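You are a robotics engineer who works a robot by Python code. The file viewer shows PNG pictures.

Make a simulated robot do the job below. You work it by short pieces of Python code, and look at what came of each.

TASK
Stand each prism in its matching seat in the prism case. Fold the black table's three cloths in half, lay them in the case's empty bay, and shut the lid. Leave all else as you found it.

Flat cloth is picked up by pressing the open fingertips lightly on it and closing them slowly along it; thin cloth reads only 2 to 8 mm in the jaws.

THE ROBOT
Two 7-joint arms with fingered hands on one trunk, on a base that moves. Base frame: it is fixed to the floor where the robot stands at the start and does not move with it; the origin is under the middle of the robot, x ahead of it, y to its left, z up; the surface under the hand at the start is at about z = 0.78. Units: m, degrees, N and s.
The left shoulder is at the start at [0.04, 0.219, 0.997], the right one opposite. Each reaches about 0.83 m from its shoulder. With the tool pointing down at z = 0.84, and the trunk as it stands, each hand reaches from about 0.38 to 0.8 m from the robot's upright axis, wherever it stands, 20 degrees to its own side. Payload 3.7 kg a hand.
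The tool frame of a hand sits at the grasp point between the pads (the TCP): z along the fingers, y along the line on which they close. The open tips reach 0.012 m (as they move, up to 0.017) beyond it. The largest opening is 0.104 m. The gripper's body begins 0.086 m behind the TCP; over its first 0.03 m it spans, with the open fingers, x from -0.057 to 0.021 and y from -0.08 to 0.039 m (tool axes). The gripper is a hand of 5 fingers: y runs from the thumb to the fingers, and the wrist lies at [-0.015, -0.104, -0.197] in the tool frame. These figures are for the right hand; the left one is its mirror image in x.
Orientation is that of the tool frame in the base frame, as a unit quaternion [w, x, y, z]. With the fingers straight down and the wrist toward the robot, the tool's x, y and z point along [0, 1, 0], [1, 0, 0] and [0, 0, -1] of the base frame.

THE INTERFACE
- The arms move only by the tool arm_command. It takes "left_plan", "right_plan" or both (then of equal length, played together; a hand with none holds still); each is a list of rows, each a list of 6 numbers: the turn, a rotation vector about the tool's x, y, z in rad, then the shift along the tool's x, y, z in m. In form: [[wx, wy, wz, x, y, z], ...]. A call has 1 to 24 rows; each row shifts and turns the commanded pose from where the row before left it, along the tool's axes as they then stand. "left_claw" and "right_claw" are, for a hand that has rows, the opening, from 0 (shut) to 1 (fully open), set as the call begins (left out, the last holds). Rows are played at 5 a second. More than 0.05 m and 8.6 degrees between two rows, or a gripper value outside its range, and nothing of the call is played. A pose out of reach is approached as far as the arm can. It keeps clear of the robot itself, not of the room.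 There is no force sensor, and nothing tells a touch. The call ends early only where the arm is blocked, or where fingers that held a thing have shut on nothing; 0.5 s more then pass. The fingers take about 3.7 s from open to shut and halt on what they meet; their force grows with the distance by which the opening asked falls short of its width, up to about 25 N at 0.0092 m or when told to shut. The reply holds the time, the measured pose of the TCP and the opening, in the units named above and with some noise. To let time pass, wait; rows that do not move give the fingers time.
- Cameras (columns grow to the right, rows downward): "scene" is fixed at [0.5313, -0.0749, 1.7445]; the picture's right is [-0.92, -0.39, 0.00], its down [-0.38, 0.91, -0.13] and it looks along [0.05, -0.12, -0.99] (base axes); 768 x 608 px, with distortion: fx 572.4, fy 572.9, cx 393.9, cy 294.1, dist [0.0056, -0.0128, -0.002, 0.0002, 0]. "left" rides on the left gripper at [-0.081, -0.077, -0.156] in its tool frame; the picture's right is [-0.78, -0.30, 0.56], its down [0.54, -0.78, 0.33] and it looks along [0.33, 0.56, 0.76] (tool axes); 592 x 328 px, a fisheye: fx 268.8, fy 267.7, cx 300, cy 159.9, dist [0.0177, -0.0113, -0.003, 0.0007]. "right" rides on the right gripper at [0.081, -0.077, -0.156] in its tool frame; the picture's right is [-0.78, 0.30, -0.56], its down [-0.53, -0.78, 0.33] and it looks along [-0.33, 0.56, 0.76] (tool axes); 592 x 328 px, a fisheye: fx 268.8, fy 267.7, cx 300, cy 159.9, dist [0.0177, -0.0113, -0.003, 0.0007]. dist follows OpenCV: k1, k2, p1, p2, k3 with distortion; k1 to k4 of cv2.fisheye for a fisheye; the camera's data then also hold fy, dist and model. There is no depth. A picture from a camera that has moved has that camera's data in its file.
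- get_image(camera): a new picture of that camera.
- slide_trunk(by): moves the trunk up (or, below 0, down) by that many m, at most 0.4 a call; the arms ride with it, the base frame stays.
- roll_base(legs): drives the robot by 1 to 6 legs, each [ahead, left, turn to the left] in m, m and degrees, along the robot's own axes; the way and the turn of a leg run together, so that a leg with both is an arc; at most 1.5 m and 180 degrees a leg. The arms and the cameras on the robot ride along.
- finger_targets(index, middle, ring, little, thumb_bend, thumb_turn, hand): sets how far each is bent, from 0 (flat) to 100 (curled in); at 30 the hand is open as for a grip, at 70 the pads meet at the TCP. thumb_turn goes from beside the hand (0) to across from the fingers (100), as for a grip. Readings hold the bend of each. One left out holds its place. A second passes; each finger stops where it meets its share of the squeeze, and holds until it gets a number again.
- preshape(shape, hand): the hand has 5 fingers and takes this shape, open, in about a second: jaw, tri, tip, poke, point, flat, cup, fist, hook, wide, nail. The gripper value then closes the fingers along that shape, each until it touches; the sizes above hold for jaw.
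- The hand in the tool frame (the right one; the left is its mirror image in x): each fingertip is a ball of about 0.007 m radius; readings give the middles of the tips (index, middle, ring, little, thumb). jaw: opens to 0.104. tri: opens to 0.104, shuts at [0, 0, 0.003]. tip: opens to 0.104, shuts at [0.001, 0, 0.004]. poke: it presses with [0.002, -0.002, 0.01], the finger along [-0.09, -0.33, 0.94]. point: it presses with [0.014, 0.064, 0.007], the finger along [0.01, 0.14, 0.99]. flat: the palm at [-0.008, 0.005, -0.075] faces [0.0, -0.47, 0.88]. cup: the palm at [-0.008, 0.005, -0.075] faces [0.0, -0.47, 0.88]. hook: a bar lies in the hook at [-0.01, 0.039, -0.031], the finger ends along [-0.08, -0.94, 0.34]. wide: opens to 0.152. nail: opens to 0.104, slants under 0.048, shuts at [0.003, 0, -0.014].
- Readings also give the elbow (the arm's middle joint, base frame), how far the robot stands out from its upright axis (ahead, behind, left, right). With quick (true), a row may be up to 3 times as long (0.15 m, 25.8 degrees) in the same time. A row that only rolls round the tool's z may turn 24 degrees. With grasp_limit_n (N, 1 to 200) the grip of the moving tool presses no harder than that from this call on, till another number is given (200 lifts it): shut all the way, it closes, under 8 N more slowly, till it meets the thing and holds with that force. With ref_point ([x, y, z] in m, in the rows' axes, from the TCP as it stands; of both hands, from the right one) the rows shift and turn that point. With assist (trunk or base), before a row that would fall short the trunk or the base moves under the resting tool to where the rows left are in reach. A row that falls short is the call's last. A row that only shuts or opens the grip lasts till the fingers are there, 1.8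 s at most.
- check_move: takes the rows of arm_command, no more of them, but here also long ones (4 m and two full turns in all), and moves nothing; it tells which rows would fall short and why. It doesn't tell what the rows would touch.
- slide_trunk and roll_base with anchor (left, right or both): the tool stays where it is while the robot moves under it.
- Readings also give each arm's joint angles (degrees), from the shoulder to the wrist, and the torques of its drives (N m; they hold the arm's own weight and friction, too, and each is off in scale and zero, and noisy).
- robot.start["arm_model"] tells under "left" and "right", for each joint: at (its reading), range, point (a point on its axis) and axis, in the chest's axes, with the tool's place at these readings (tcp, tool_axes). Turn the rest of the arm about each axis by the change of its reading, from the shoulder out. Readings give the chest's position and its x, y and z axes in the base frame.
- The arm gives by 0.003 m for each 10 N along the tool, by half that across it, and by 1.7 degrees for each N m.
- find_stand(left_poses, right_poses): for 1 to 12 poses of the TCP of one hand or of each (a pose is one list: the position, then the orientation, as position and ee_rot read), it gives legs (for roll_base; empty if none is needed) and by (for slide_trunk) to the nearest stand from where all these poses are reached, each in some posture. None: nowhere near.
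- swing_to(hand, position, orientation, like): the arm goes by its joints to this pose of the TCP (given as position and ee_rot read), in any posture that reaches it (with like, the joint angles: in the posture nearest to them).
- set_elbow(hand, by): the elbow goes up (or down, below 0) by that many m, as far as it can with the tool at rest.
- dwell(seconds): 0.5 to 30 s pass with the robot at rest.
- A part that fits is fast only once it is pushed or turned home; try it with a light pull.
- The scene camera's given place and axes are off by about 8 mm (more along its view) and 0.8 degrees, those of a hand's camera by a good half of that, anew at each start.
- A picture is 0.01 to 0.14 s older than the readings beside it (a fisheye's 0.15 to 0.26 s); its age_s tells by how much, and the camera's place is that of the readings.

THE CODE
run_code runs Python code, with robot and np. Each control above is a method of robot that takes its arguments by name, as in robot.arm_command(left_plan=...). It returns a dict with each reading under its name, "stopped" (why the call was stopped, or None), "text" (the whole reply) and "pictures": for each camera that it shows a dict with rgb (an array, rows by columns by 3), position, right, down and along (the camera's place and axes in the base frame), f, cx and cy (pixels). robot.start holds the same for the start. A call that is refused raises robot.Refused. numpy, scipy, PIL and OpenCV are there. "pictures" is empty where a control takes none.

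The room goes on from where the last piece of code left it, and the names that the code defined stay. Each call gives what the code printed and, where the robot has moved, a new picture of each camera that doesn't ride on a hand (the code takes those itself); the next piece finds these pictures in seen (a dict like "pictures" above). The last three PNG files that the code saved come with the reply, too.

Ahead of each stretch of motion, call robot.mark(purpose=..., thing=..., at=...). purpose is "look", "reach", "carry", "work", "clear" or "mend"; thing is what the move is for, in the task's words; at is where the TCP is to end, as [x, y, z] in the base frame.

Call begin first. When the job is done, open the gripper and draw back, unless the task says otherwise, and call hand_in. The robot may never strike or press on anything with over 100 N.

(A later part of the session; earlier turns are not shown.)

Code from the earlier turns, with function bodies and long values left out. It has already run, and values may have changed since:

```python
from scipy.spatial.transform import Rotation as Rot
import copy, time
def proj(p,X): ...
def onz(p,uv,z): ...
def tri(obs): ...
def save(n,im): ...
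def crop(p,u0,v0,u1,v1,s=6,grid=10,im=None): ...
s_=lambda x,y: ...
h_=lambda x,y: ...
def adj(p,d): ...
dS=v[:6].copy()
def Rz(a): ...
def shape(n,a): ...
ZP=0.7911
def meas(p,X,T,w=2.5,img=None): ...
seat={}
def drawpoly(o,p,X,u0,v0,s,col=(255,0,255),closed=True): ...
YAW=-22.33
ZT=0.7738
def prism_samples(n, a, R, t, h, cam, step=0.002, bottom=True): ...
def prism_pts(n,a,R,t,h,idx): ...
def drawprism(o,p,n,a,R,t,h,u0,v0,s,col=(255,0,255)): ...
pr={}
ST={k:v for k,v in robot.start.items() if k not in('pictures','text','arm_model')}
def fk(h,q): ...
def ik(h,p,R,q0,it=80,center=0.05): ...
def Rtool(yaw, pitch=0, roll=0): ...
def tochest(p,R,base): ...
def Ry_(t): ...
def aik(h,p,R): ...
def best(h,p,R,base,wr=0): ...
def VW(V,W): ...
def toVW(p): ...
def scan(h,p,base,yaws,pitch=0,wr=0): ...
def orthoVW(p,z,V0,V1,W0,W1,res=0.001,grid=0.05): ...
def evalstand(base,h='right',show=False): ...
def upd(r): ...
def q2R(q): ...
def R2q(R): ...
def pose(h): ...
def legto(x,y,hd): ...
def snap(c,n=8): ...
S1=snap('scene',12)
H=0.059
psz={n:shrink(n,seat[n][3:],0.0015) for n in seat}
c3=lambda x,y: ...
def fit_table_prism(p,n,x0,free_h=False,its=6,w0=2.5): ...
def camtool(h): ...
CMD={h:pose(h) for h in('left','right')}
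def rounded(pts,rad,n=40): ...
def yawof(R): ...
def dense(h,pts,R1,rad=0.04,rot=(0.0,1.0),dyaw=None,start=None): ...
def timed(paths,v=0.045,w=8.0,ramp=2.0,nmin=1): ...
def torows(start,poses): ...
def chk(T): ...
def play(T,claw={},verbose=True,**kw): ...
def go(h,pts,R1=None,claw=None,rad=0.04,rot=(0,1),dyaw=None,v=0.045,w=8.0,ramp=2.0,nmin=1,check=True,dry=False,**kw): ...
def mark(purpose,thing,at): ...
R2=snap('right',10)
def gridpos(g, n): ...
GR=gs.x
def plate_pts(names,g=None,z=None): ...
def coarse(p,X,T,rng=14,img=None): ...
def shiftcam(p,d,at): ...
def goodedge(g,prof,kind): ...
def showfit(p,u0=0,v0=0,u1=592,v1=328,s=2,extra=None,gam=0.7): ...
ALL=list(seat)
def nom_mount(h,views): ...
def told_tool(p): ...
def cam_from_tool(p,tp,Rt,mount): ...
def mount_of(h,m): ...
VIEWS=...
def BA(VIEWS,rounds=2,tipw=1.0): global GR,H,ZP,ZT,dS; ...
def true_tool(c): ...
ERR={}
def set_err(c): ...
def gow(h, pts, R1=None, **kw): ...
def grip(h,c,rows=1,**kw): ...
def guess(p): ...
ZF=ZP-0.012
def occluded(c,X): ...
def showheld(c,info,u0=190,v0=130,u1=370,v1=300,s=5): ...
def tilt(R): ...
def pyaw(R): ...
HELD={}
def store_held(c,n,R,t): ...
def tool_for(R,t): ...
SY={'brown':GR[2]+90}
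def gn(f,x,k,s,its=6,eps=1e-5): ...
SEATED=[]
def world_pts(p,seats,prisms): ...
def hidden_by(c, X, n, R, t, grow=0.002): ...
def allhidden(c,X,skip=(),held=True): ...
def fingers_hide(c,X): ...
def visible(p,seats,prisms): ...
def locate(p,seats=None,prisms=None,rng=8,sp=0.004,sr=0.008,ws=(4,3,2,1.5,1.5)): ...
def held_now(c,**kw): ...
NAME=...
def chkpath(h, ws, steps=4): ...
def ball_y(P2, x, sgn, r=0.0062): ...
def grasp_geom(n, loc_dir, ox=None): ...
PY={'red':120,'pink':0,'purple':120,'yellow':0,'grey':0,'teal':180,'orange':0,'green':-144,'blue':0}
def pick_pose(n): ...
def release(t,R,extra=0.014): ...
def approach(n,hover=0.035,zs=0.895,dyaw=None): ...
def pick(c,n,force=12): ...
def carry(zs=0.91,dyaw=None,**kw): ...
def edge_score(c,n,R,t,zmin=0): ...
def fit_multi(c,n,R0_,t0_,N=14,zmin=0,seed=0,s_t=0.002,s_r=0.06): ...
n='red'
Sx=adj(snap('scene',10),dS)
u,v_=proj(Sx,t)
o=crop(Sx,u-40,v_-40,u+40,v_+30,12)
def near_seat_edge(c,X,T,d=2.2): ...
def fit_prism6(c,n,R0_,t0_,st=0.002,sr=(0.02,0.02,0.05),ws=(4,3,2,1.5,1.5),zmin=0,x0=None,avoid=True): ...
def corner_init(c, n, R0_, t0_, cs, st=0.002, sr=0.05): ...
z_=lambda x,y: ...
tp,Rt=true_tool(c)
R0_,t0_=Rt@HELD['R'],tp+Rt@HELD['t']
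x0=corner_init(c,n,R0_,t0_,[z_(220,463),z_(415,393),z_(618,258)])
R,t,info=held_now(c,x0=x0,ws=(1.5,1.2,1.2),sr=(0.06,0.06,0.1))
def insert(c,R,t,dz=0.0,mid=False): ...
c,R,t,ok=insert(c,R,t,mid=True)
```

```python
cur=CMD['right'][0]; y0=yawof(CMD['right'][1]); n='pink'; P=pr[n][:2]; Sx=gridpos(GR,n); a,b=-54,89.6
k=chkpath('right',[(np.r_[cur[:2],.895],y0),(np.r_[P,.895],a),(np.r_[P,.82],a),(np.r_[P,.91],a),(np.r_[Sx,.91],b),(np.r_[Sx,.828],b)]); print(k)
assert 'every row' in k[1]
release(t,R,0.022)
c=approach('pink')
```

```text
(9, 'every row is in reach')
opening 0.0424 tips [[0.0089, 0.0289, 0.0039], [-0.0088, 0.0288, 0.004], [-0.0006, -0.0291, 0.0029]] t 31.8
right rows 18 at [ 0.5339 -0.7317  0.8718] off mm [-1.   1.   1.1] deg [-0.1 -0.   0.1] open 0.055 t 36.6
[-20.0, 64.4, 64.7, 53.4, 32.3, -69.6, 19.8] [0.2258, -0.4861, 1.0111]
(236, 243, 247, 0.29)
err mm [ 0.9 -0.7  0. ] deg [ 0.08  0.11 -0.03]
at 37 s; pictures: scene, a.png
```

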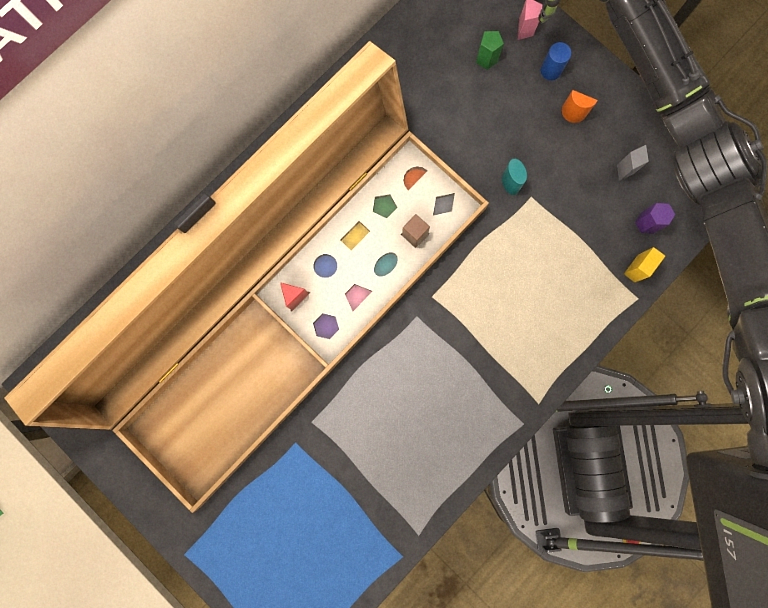

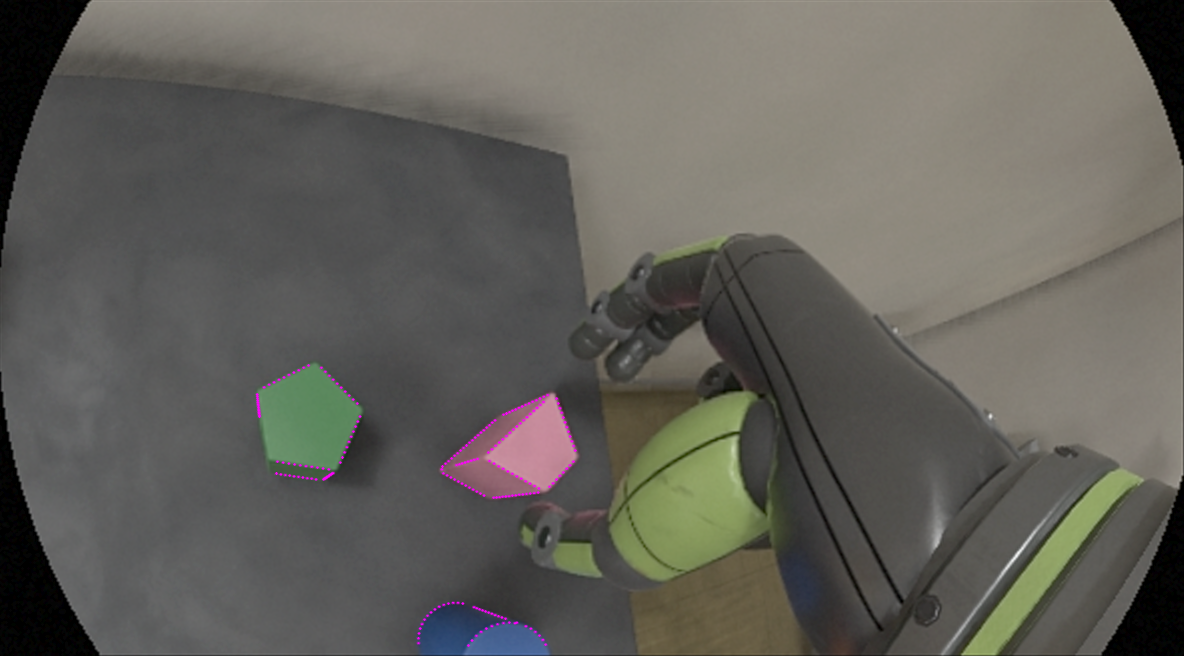

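```python
cP=c
Sx=adj(snap('scene',12),dS); GR_old=GR.copy(); pr_old=copy.deepcopy(pr)
def refit_case(Sx,names=None,rng=12):
    global GR
    names=[n for n in ALL if n not in SEATED] if names is None else names
    X,T=plate_pts(names); g=GR.copy()
    if rng: d,at=coarse(Sx,X,T,rng); A=onz(Sx,[at,at+d],ZP); g[:2]+=(A[1]-A[0])[:2]
    for w in(3,2,1.5):
        X,T=plate_pts(names,g); m,nr,gg,prof=meas(Sx,X,T,w); ok=goodedge(gg,prof,np.zeros(len(X)))
        f=lambda x:((proj(Sx,plate_pts(names,np.r_[x,g[3:]])[0][ok])-m[ok])*nr[ok]).sum(1)
        x,_=gn(f,g[:3],ok.sum(),w/4); g[:3]=x
    print('case moved',np.round((g-GR)[:2]*1e3,1),round((g-GR)[2],2),'VW',np.round(toVW(g-GR)*1e3,1),ok.sum(),np.median(np.abs(f(x))).round(2))
    for n in SEATED: pr[n]=np.r_[g[:2]+(Rz(g[2]-GR[2])@np.r_[pr[n][:2]-GR[:2],0])[:2],pr[n][2]+g[2]-GR[2]]
    GR=g
    for n in PY: SY[n]=GR[2]
def refit_seated(Sx,names=None):
    for n in (SEATED if names is None else names):
        R,t,info=fit_prism6(Sx,n,Rz(pr[n][2]),np.r_[pr[n][:2],ZF],st=[.003,.003,1e-5],sr=(1e-4,1e-4,0.05 if n!='blue' else 1e-4),ws=(2,1.5,1.2),zmin=ZF+H-0.001,avoid=False)
        pr[n]=np.r_[t[:2],pyaw(R)]; print(n,'off seat',np.round((t[:2]-gridpos(GR,n))*1e3,1),round((pyaw(R)-GR[2]+180)%360-180,1),info['fit'])
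refit_case(Sx); refit_seated(Sx)
o=crop(Sx,240,120,500,390,4)
for n in SEATED: drawprism(o,Sx,n,psz[n],Rz(pr[n][2]),np.r_[pr[n][:2],ZF],H,240,120,4,(0,255,255))
save('a.png',o)
save('b.png',np.vstack([orthoVW(adj(S1,dS),ZT+0.04,0.55,1.0,-0.3,0.65,0.0008,0.05),orthoVW(Sx,ZT+0.04,0.55,1.0,-0.3,0.65,0.0008,0.05)]))
R2c=VIEWS[3]['c']; SC1=adj(S1,dS)
save('c.png',np.hstack([crop(R2,400,20,490,110,6),crop(SC1,350,35,440,125,6)]))
```

```text
case moved [ -0.4 -11.2] 0.37 VW [  3.9 -10.5] 430 0.07
brown off seat [-0.1 -0.7] 90.7 (84, 84, 0.06)
red off seat [ 0.3 -0.6] -1.2 (90, 90, 0.1)
at 37 s; pictures: a.png, b.png, c.png
```

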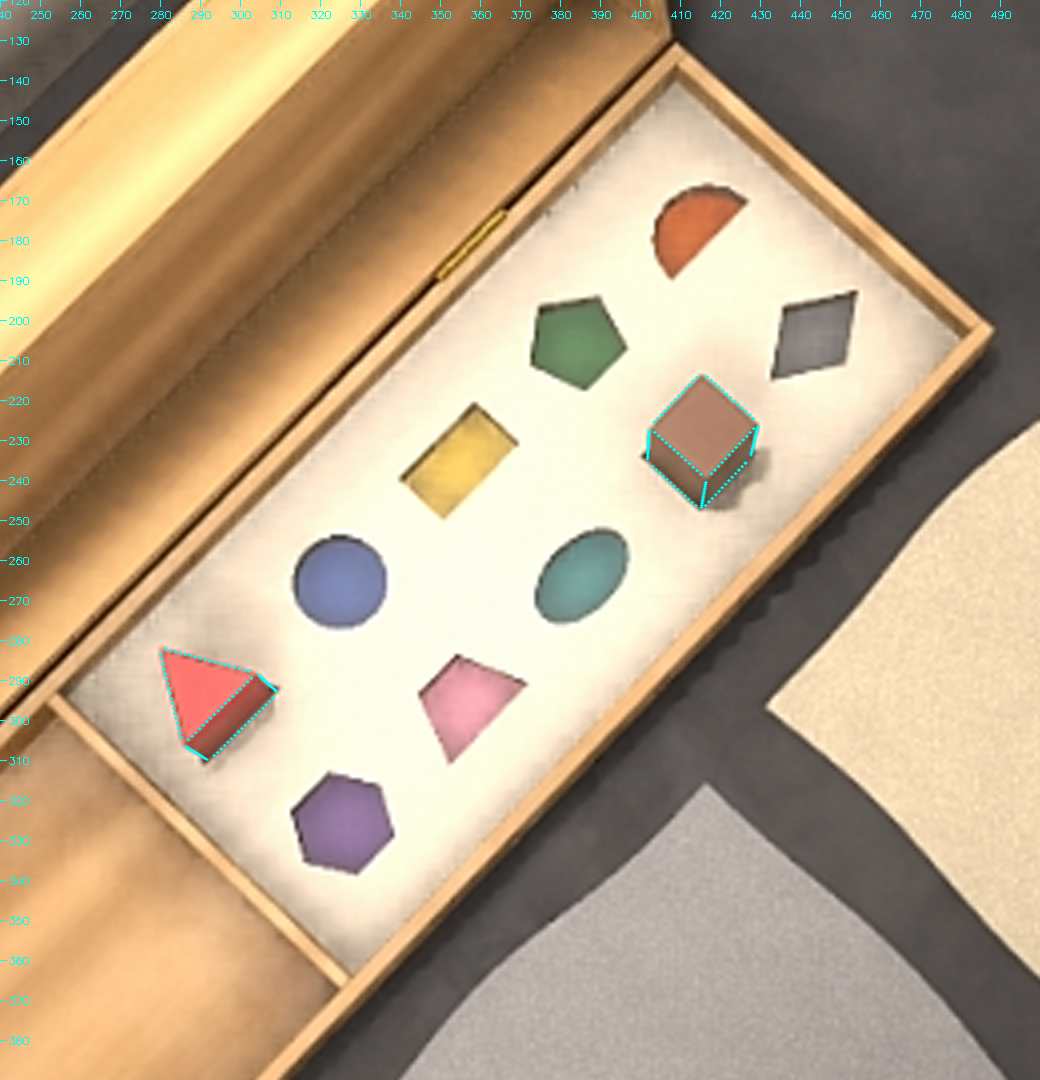

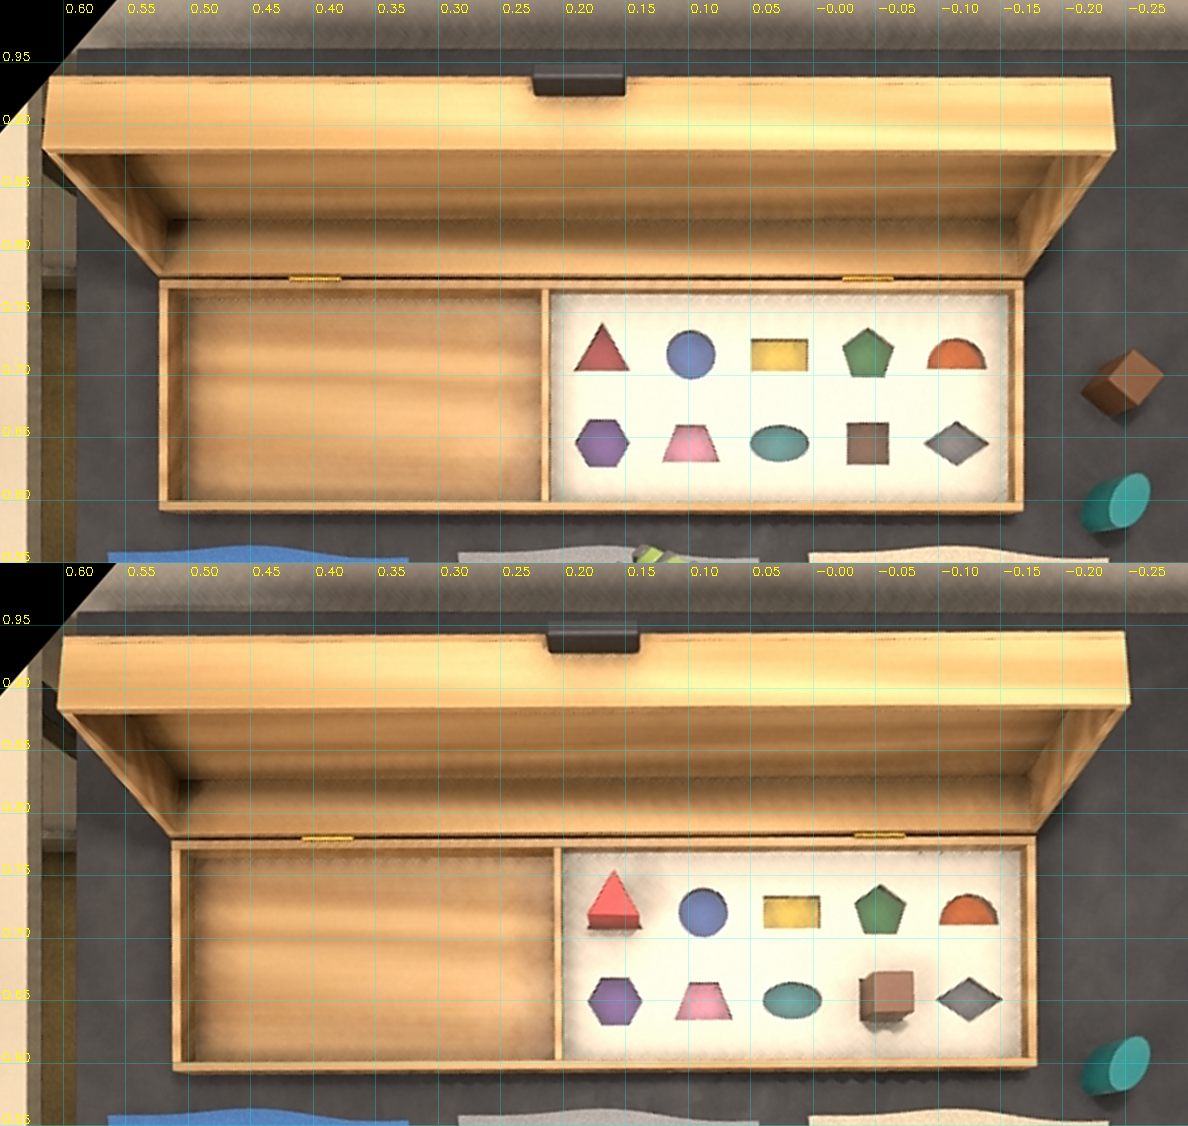

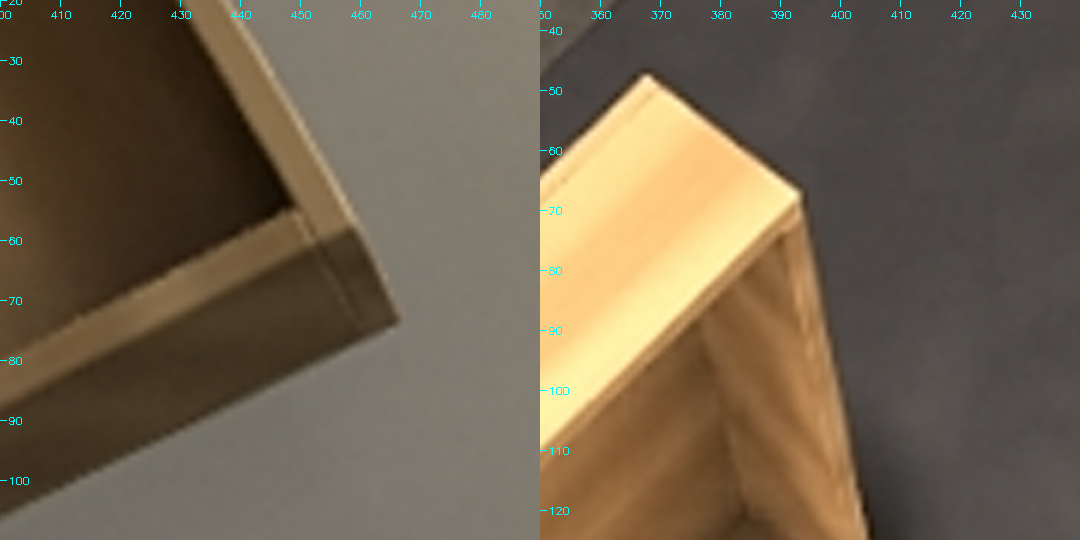

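```python
def tocase(X,g=None):
    g=GR if g is None else g; return (np.asarray(X,float)-[g[0],g[1],0])@Rz(g[2])
def fromcase(X): return np.asarray(X,float)@Rz(GR[2]).T+[GR[0],GR[1],0]
for a,b in(((459,57.5),(393.7,67.3)),((466.5,73.5),(367.6,47))):
    X,e=tri([(R2c,a),(SC1,b)]); print(tocase(X,GR_old),e)
X,e=tri([(R2c,h_(255,300)),(SC1,s_(988,339))]); print(tocase(X,GR_old),e)
X,e=tri([(R2c,h_(603,279)),(SC1,s_(671,46))]); print(tocase(X,GR_old),e)
HINGE=np.array([0.130,0.814]); LIDA=100.0; LIDL=0.187; LIDD=0.05; CB=(-0.338,0.355)
def lid_dist(X,ang=None):
    ang=np.radians(LIDA if ang is None else ang); c=tocase(X); d=c[:,[0,2]]-HINGE
    e1=np.array([-np.cos(ang),np.sin(ang)]); e2=np.array([np.sin(ang),np.cos(ang)])
    q=np.c_[d@e1,d@e2,c[:,1]]; lo=np.array([0,0,CB[0]]); hi=np.array([LIDL,LIDD,CB[1]])
    o=np.maximum(lo-q,q-hi); return np.where((o>0).any(1),np.linalg.norm(np.maximum(o,0),axis=1),o.max(1))
def hand_cloud(h,w):
    s=1 if h=='right' else -1; yf=0.041+0.033*w/0.104; yt=-(0.045+0.023*w/0.104); o=[]
    for x in(-0.052,-0.02,0.018):
        for z in(-0.065,-0.045,-0.025): o.append([x,yf-0.006,z,0.006])
        o.append([x,0.033,-0.09,0.006])
    for x in(-0.01,0.01): o.append([x,w/2+0.007,0.004,0.008])
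    o+=[[0,-w/2-0.007,0.003,0.008],[0,yt+0.012,-0.03,0.012],[0,-0.04,-0.07,0.028]]
    for f in(0,0.25,0.5,0.75,1): o.append([-0.015,-0.02-0.084*f,-0.1-0.097*f,0.042+0.016*f])
    o+=[[0.081,-0.08,-0.165,0.028],[0.05,-0.08,-0.165,0.02]]
    o=np.array(o); o[:,0]*=s; return o
def clearance(h,poses,w):
    hc=hand_cloud(h,w); et=ERR[h][0] if h in ERR else 0; d=[]
    for (p0,R0_),(p,R) in zip([CMD[h]]+list(poses[:-1]),poses):
        for f in(0.5,1): X=hc[:,:3]@R.T+p0+(p-p0)*f+et; d.append(min((lid_dist(X)-hc[:,3]).min(),(0.965-(X@Rz(YAW))[:,0]-hc[:,3]).min()))
    return np.array(d)
def go(h,pts,R1=None,claw=None,rad=0.04,rot=(0,1),dyaw=None,v=0.045,w=8.0,ramp=2.0,nmin=1,dry=False,lidgap=0.006,**kw):
    R1=CMD[h][1] if R1 is None else R1
    T=timed({h:dense(h,pts,R1,rad,rot,dyaw)},v,w,ramp,nmin); c=chk(T)
    d=clearance(h,T[h],max(ST[h+'_opening'],0 if claw is None else claw*0.104)); print('lid clearance mm',round(d.min()*1e3),'at',d.argmin()//2)
    if dry: print(len(T[h]),c); return T
    if 'every row is in reach' not in c: raise RuntimeError(c)
    if d.min()<lidgap: raise RuntimeError('too near the lid')
    return play(T,{} if claw is None else {h:claw},**kw)
def lanes(p0,p1,zs):
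    # via points that keep the hand in front of the lid while it passes the lid's right side wall
    a,b=tocase(p0),tocase(p1); e=CB[0]; mids=[]
    if (a[1]-e)*(b[1]-e)<0:
        am=a[0]+(b[0]-a[0])*(e-0.04-a[1])/(b[1]-a[1])
        if am>0.055: mids=[fromcase([0.05,e-0.05,zs])]
    return [np.r_[p0[:2],zs]]+mids+[np.r_[p1[:2],zs],np.array(p1)]
def pick(c,n,force=12,multi=False):
    R,t,info=fit_prism6(c,n,Rz(pr[n][2]),np.r_[pr[n][:2],ZT],st=[.003,.003,1e-5],sr=(1e-4,1e-4,0.05 if n!='blue' else 1e-4),ws=(3,2,1.5)); print('local',np.round(info['x'][:2]*1e3,1),np.round(np.degrees(info['x'][5]),1),info['fit'])
    assert np.abs(info['x'][:2]).max()<0.004
    pr[n]=np.r_[t[:2],pr[n][2]+np.degrees(info['x'][5])]
    tp,Rt,w=pick_pose(n); mark('reach',NAME[n],tp)
    gow('right',[tp+[0,0,0.03],tp],Rt,claw=(w+0.014)/0.104,rad=0.012,v=0.022,rot=(0,0.5))
    grip('right',0,grasp_limit_n=force)
    p=snap('right',8); g=guess(p); store_held(g,n,Rz(pr[n][2]+PY[n]),np.r_[pr[n][:2],ZT]); c,x=locate(g,rng=0,sp=0.001,sr=0.003); print(c['fit']); set_err(c)
    R,t,info=fit_multi(c,n,Rz(pr[n][2]+PY[n]),np.r_[pr[n][:2],ZT],N=10)
    print('moved mm',np.round((t-np.r_[pr[n][:2],ZT])*1e3,1),'tilt',tilt(R),'yaw',round((pyaw(R)-pr[n][2]-PY[n]+180)%360-180,1)); store_held(c,n,R,t); save('a.png',showheld(c,info,210,150,340,280,7))
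    return c,R,t,info
c,R,t,info=pick(cP,'pink')
```

```text
[ 0.1621 -0.3389  0.994 ] [array([0.09  , 0.0567]), array([-0.018 ,  0.0666])]
[ 0.2135 -0.3386  0.9849] [array([0.3224, 0.2153]), array([-0.0859,  0.288 ])]
[-0.056  -0.3386  0.8099] [array([-0.791 ,  0.1169]), array([-0.3139, -0.2694])]
[ 0.1278 -0.3382  0.8118] [array([0.4734, 0.1889]), array([0.0327, 0.3484])]
local [-0. -0.] 0.3 (170, 177, 0.23)
lid clearance mm 129 at 2
right rows 5 at [ 0.5348 -0.7353  0.8202] off mm [-0.6  0.5  0. ] deg [ 0.3 -0.1 -0.2] open 0.0481 t 37.9
opening 0.0214 tips [[0.0086, 0.007, 0.0046], [-0.0094, 0.0235, 0.0045], [-0.001, -0.024, 0.0026]] t 40.4
held in tool mm [-2.7 -2.1 46.8] axis [0. 0.]
(91, 98, 98, 0.23)
err mm [ 1.4 -0.7  0.4] deg [ 0.22 -0.08 -0.25]
score 0.79 (120, 131, 0.25)
moved mm [-2.7 -2.7  1.2] tilt [-1.9  -1.25] yaw -1.1
held in tool mm [-7.  -1.9 45.8] axis [-2.  -0.1]
at 40 s; pictures: scene, a.png
```

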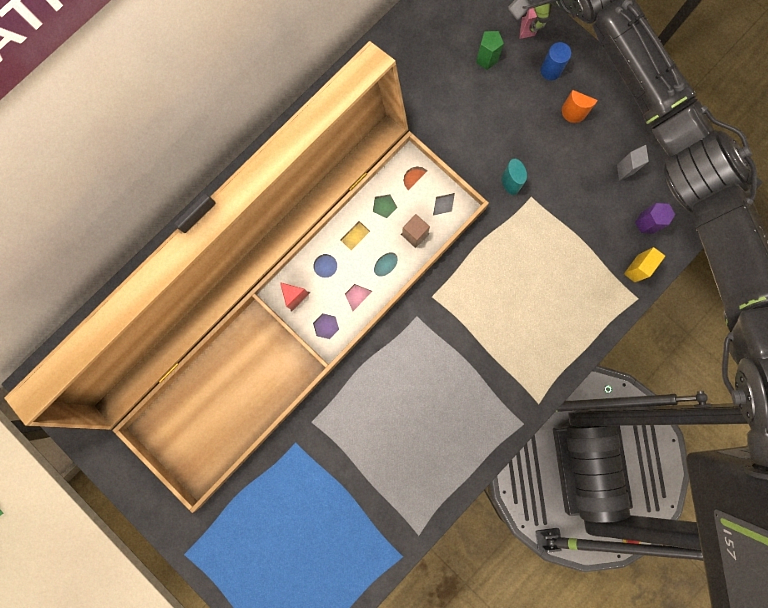

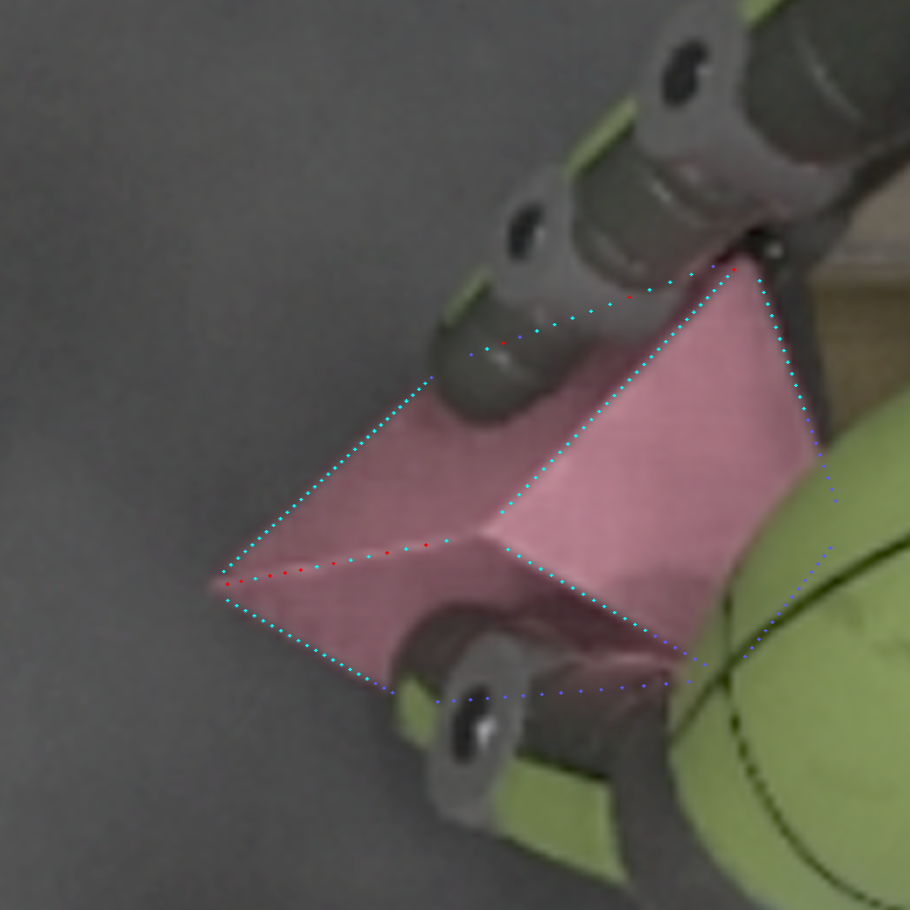

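```python
n='pink'; HINGE=np.array([0.130,0.812]); LIDD=0.052; LIDL=0.185
tp,Rt=tool_for(Rz(SY[n]),np.r_[gridpos(GR,n),ZP+0.012]); mark('carry',NAME[n],tp)
go('right',[CMD['right'][0]+[0,0,0.02]],v=0.015,ramp=1.5)
p=snap('right',8); c,x=locate(guess(p),rng=0,sp=0.001,sr=0.003); set_err(c); R,t,info=held_now(c,ws=(3,2,1.5,1.2),sr=(0.04,0.04,0.06)); store_held(c,n,R,t)
print([ST['right_fingertips'][i] for i in(0,1,4)]); save('a.png',showheld(c,info,210,150,340,280,7))
```

```text
lid clearance mm 138 at 0
right rows 3 at [ 0.5344 -0.7348  0.8409] off mm [-1.   1.   0.7] deg [ 0.3 -0.2 -0.3] open 0.0212 t 41.4
err mm [ 1.4  0.1 -1.2] deg [ 0.36 -0.2  -0.41]
shift mm [-0.8 -0.  -0.3] deg [-0.1 -0.5  1. ] (120, 129, 0.22) tilt [-2.53 -1.34]
held in tool mm [-7.3 -2.  46.1] axis [-2.4 -0.5]
[[0.0082, 0.0074, 0.0036], [-0.0094, 0.0235, 0.0045], [-0.001, -0.024, 0.0026]]
at 41 s; pictures: scene, a.png
```

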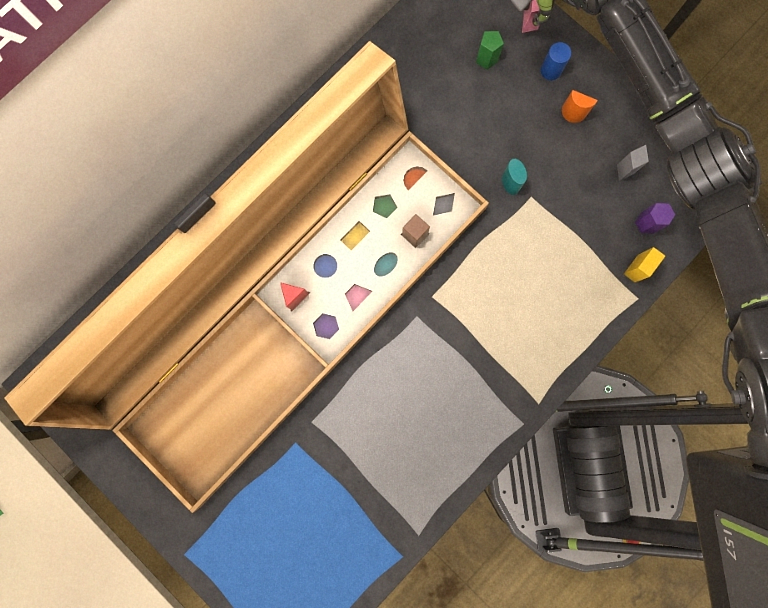

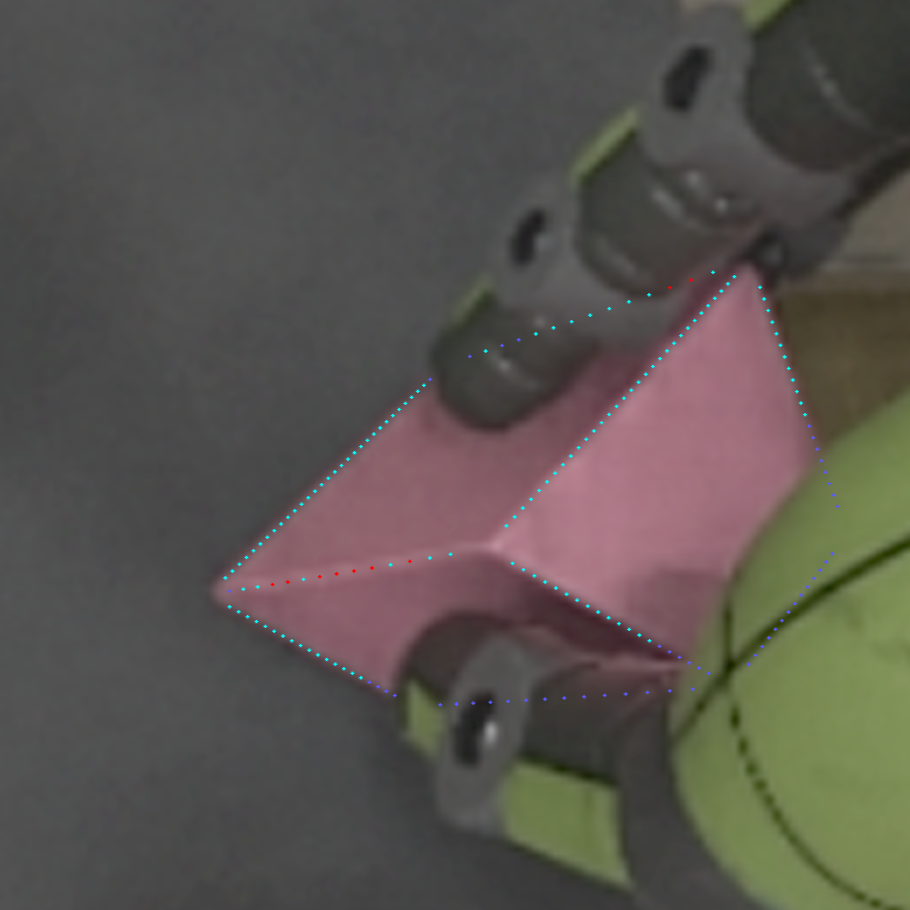

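```python
def carry(zs=0.91,dyaw=None,rot=(0.08,0.92),**kw):
    n=HELD['n']; yaw=SY[n]; tp,Rt=tool_for(Rz(yaw),np.r_[gridpos(GR,n),ZP+0.012]); p0=CMD['right'][0]+ERR['right'][0]
    mark('carry',NAME[n],tp)
    gow('right',lanes(p0,tp,zs),Rt,rad=[0.04,0.08,0.04] if len(lanes(p0,tp,zs))>3 else 0.04,rot=rot,dyaw=dyaw,**kw)
    print(ST['right_joint angles'],ST['right_elbow'],[ST['right_fingertips'][i] for i in(0,1,4)])
    p=snap('right',10); c,x=locate(guess(p),rng=10); print(c['fit']); set_err(c)
    R,t,info=held_now(c,sr=(0.03,0.03,0.05 if n!='blue' else 1e-4),ws=(3,2,1.5,1.2,1.2)); print('to seat mm',np.round((t-np.r_[gridpos(GR,n),ZP])*1e3,1),'yaw',round(pyaw(R)-SY[n],1),np.round(info['sd'][:3]*1e3,1))
    save('b.png',showheld(c,info,210,150,340,280,7)); save('c.png',showfit(c)); return c,R,t,info
c,R,t,info=carry(dyaw=144)
```

```text
lid clearance mm 38 at 12
right rows 23 at [ 0.6258 -0.1645  0.8542] off mm [-0.2  1.2  1.6] deg [ 0.  -0.2 -0.2] open 0.0223 t 46.9
[41.5, 53.7, -20.1, 70.9, 87.0, -86.4, -64.3] [0.361, -0.3659, 0.995] [[0.008, 0.0058, 0.0047], [-0.0094, 0.0235, 0.0045], [-0.001, -0.024, 0.0026]]
(107, 110, 110, 0.15)
err mm [ 1.7 -4.2 -1.6] deg [ 0.44 -0.6  -0.92]
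shift mm [ 0.4  0.7 -0.7] deg [0.  0.7 0.9] (108, 115, 0.29) tilt [ 0.33 -0.09]
to seat mm [ 0.4 -3.6 11. ] yaw 0.4 [0.5 0.4 0.9]
at 47 s; pictures: scene, b.png, c.png
```

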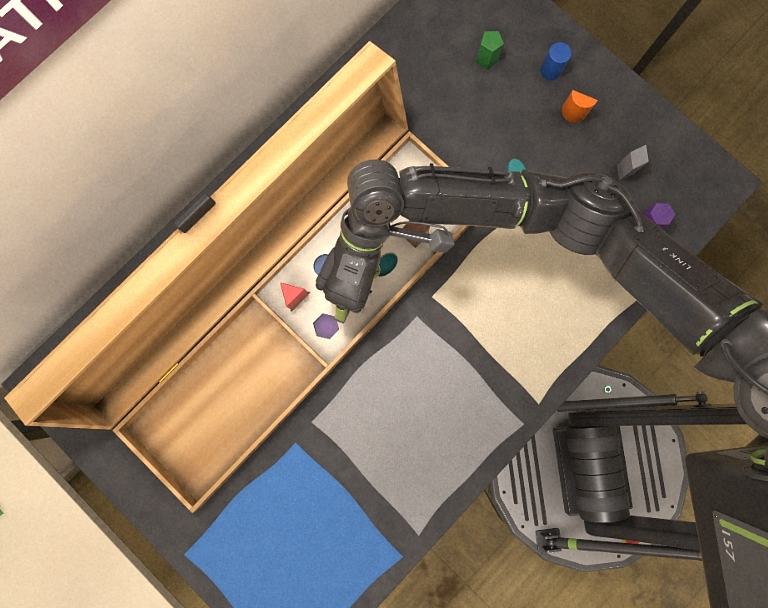

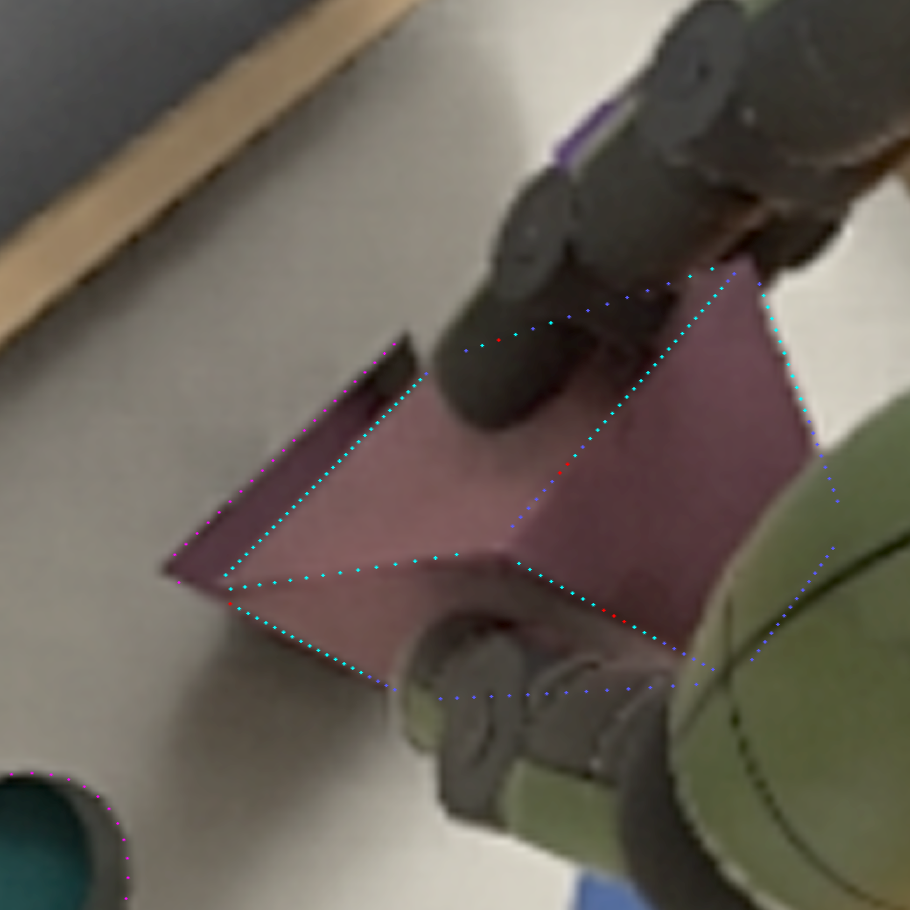

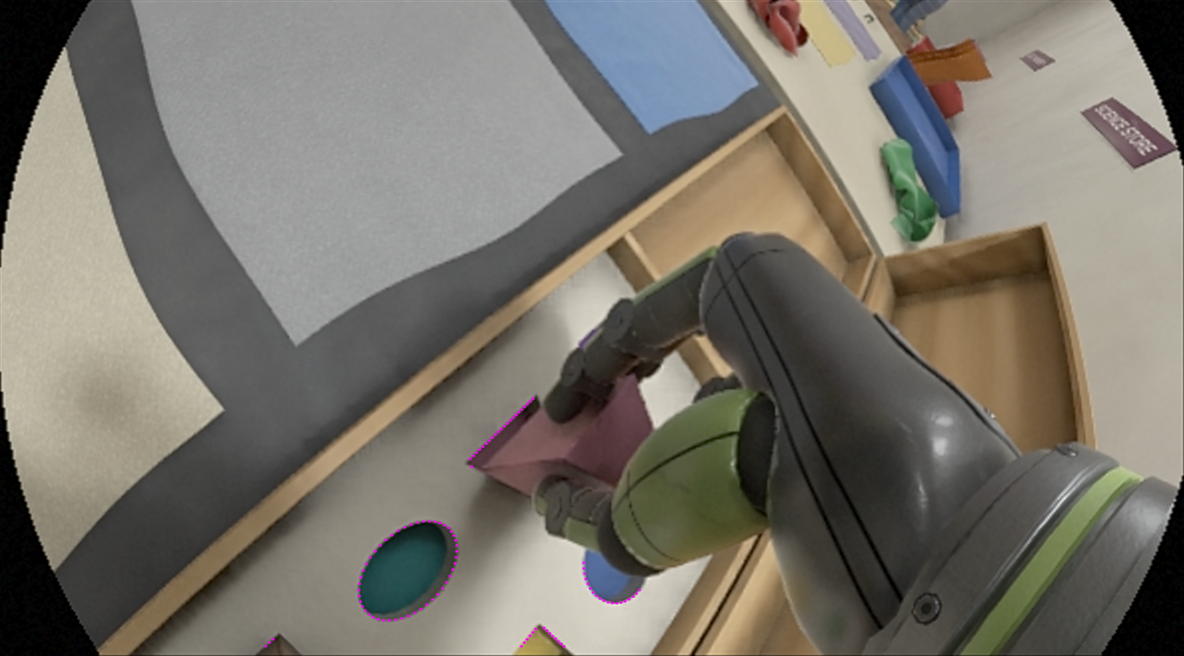

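```python
c,R,t,ok=insert(c,R,t,mid=True)
```

```text
held in tool mm [-7.1 -1.3 46.7] axis [-3.2 -0.5]
err mm [ 1.7 -4.2 -1.6] deg [ 0.44 -0.6  -0.92]
lid clearance mm 76 at 3
right rows 4 at [ 0.6247 -0.1616  0.8382] off mm [-0.6  0.4  1.7] deg [0.1 0.2 0.3] open 0.0225 t 48.0
err mm [ 0.9 -3.7 -0.5] deg [ 0.39 -0.84 -0.42]
shift mm [-0.2  0.3 -0.5] deg [ 0.2  0.9 -0.6] (68, 76, 0.37) tilt [ 0.68 -0.14]
to seat floor mm [-1.4  1.   7.6] yaw -0.0
lid clearance mm 75 at 2
right rows 3 at [ 0.6244 -0.1616  0.8317] off mm [-0.9  0.4  2.2] deg [0.2 0.2 0.2] open 0.0225 t 49.1
err mm [ 0.6 -3.9 -3. ] deg [ 0.42 -0.76 -0.44]
shift mm [-0.3  0.4 -0.3] deg [-0.1  0.2 -0.2] (66, 74, 0.33) tilt [0.05 0.12]
to seat floor mm [-1.4  0.8 -1.7] yaw 0.3
err mm [ 0.6 -3.9 -3. ] deg [ 0.42 -0.76 -0.44]
seated
at 49 s; pictures: scene, a.png
```

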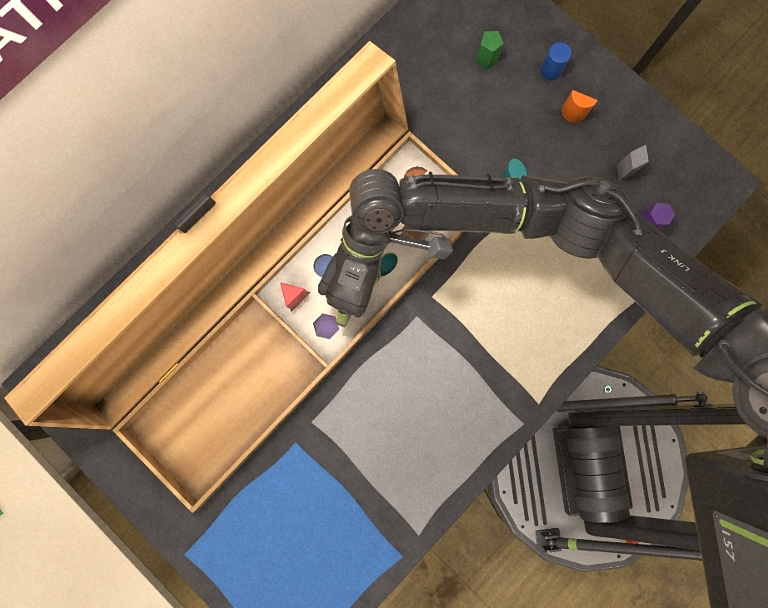

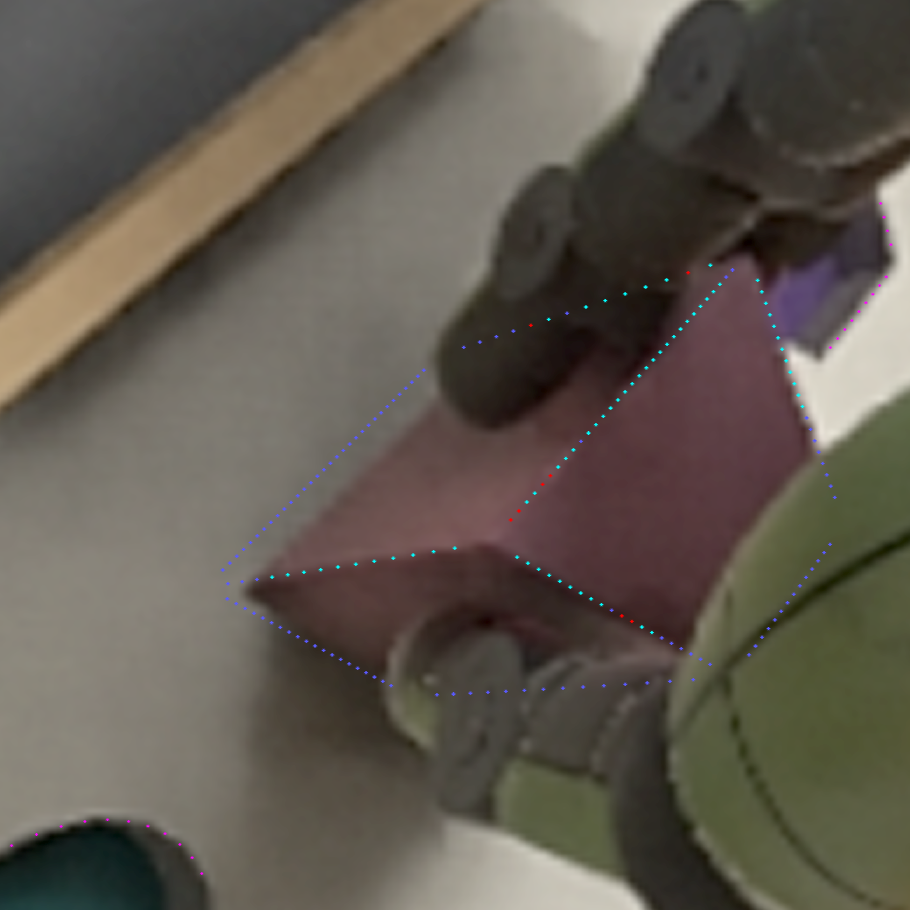

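```python
def approach(n,hover=0.035,zs=0.895,dyaw=None,rot=(0.1,0.97)):
    tp,Rt,w=pick_pose(n); hp=np.r_[tp[:2],ZT+H+hover]; p0=CMD['right'][0]+ERR['right'][0]
    mark('reach',NAME[n],hp); L=lanes(p0,hp,zs)
    gow('right',L,Rt,claw=(w+0.022)/0.104,rad=[0.035,0.08,0.035] if len(L)>3 else 0.035,rot=rot,dyaw=dyaw)
    print(ST['right_joint angles'],ST['right_elbow'])
    Sx=adj(snap('scene',8),dS)
    try:
        free=[m for m in ALL if m not in SEATED]
        refit_case(Sx,free,rng=0) if len(free)>2 else None
        refit_seated(Sx,SEATED[-1:])
    except Exception as e: print('scene refit',e)
    p=snap('right',8); c,x=locate(guess(p),rng=10); print(c['fit']); set_err(c); save('a.png',showfit(c)); return c
release(t,R,0.025)
c=approach('purple')
```

```text
opening 0.0483 tips [[0.0089, 0.0313, 0.004], [-0.008, 0.0321, 0.0037], [-0.0002, -0.0327, 0.003]] t 50.6
lid clearance mm 77 at 0
right rows 15 at [ 0.2126 -0.4686  0.8708] off mm [-1.2  0.6  0.1] deg [ 0.3 -0.2  0.2] open 0.0573 t 54.9
[-52.4, 12.0, 96.4, 117.6, 98.7, -106.8, -65.3] [-0.058, -0.4001, 0.942]
case moved [0. 0.] -0.01 VW [0. 0.] 371 0.07
pink off seat [1.  1.6] 4.5 (86, 86, 0.23)
(688, 749, 801, 0.3)
err mm [-2.9 -1.1 -1.9] deg [-0.11 -0.85  0.11]
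at 55 s; pictures: scene, a.png
```

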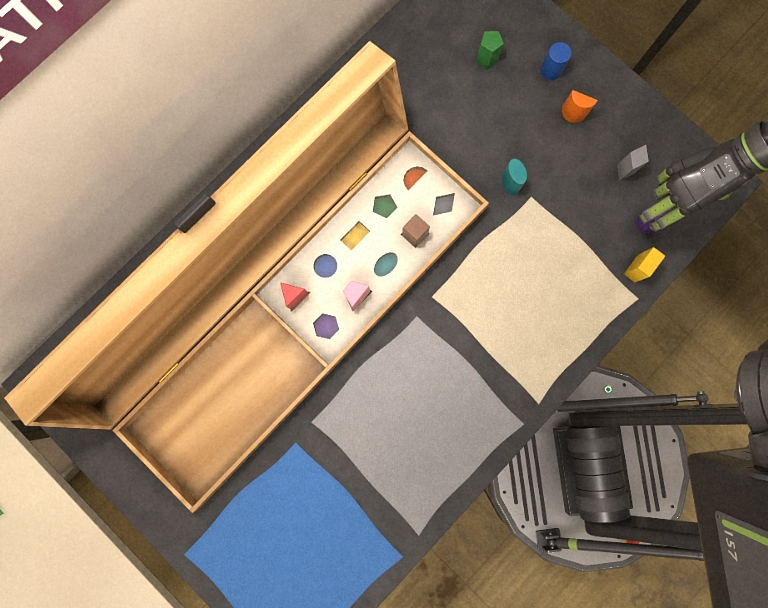

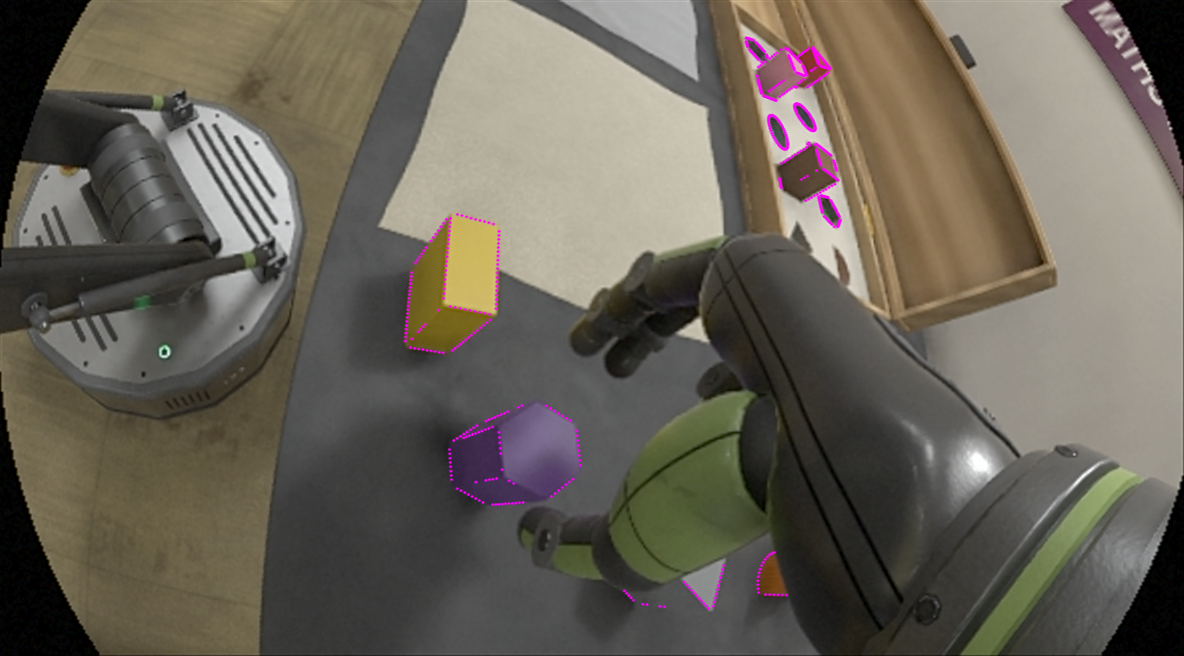

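```python
cU=c
Sx=adj(snap('scene',14),dS); n='pink'
R,t,info=fit_prism6(Sx,n,Rz(pr[n][2]),np.r_[pr[n][:2],ZF],st=[.003,.003,.003],sr=(0.05,0.05,0.05),ws=(2,1.5,1.2),zmin=ZP+0.003,avoid=False); print((t-np.r_[gridpos(GR,n),ZF])*1e3,tilt(R),pyaw(R)-GR[2],info['fit'])
o=crop(Sx,335,270,380,320,16); o2=o.copy(); drawprism(o2,Sx,n,psz[n],Rz(pr[n][2]),np.r_[pr[n][:2],ZF],H,335,270,16,(0,200,255))
P2=shape(n,seat[n][3:]); drawpoly(o2,Sx,np.c_[P2,0*P2[:,0]]@Rz(GR[2]).T+np.r_[gridpos(GR,n),ZP],335,270,16,(0,255,0)); save('a.png',np.hstack([o,o2]))
o=crop(cU,365,10,435,115,9); o2=o.copy()
for m in SEATED: drawprism(o2,cU,m,psz[m],Rz(pr[m][2]),np.r_[pr[m][:2],ZF],H,365,10,9,(0,255,255))
save('b.png',np.hstack([o,o2]))
```

```text
[1.5821 2.4071 1.4062] [-0.71 -0.6 ] 4.57515872894054 (101, 107, 0.26)
at 55 s; pictures: a.png, b.png
```

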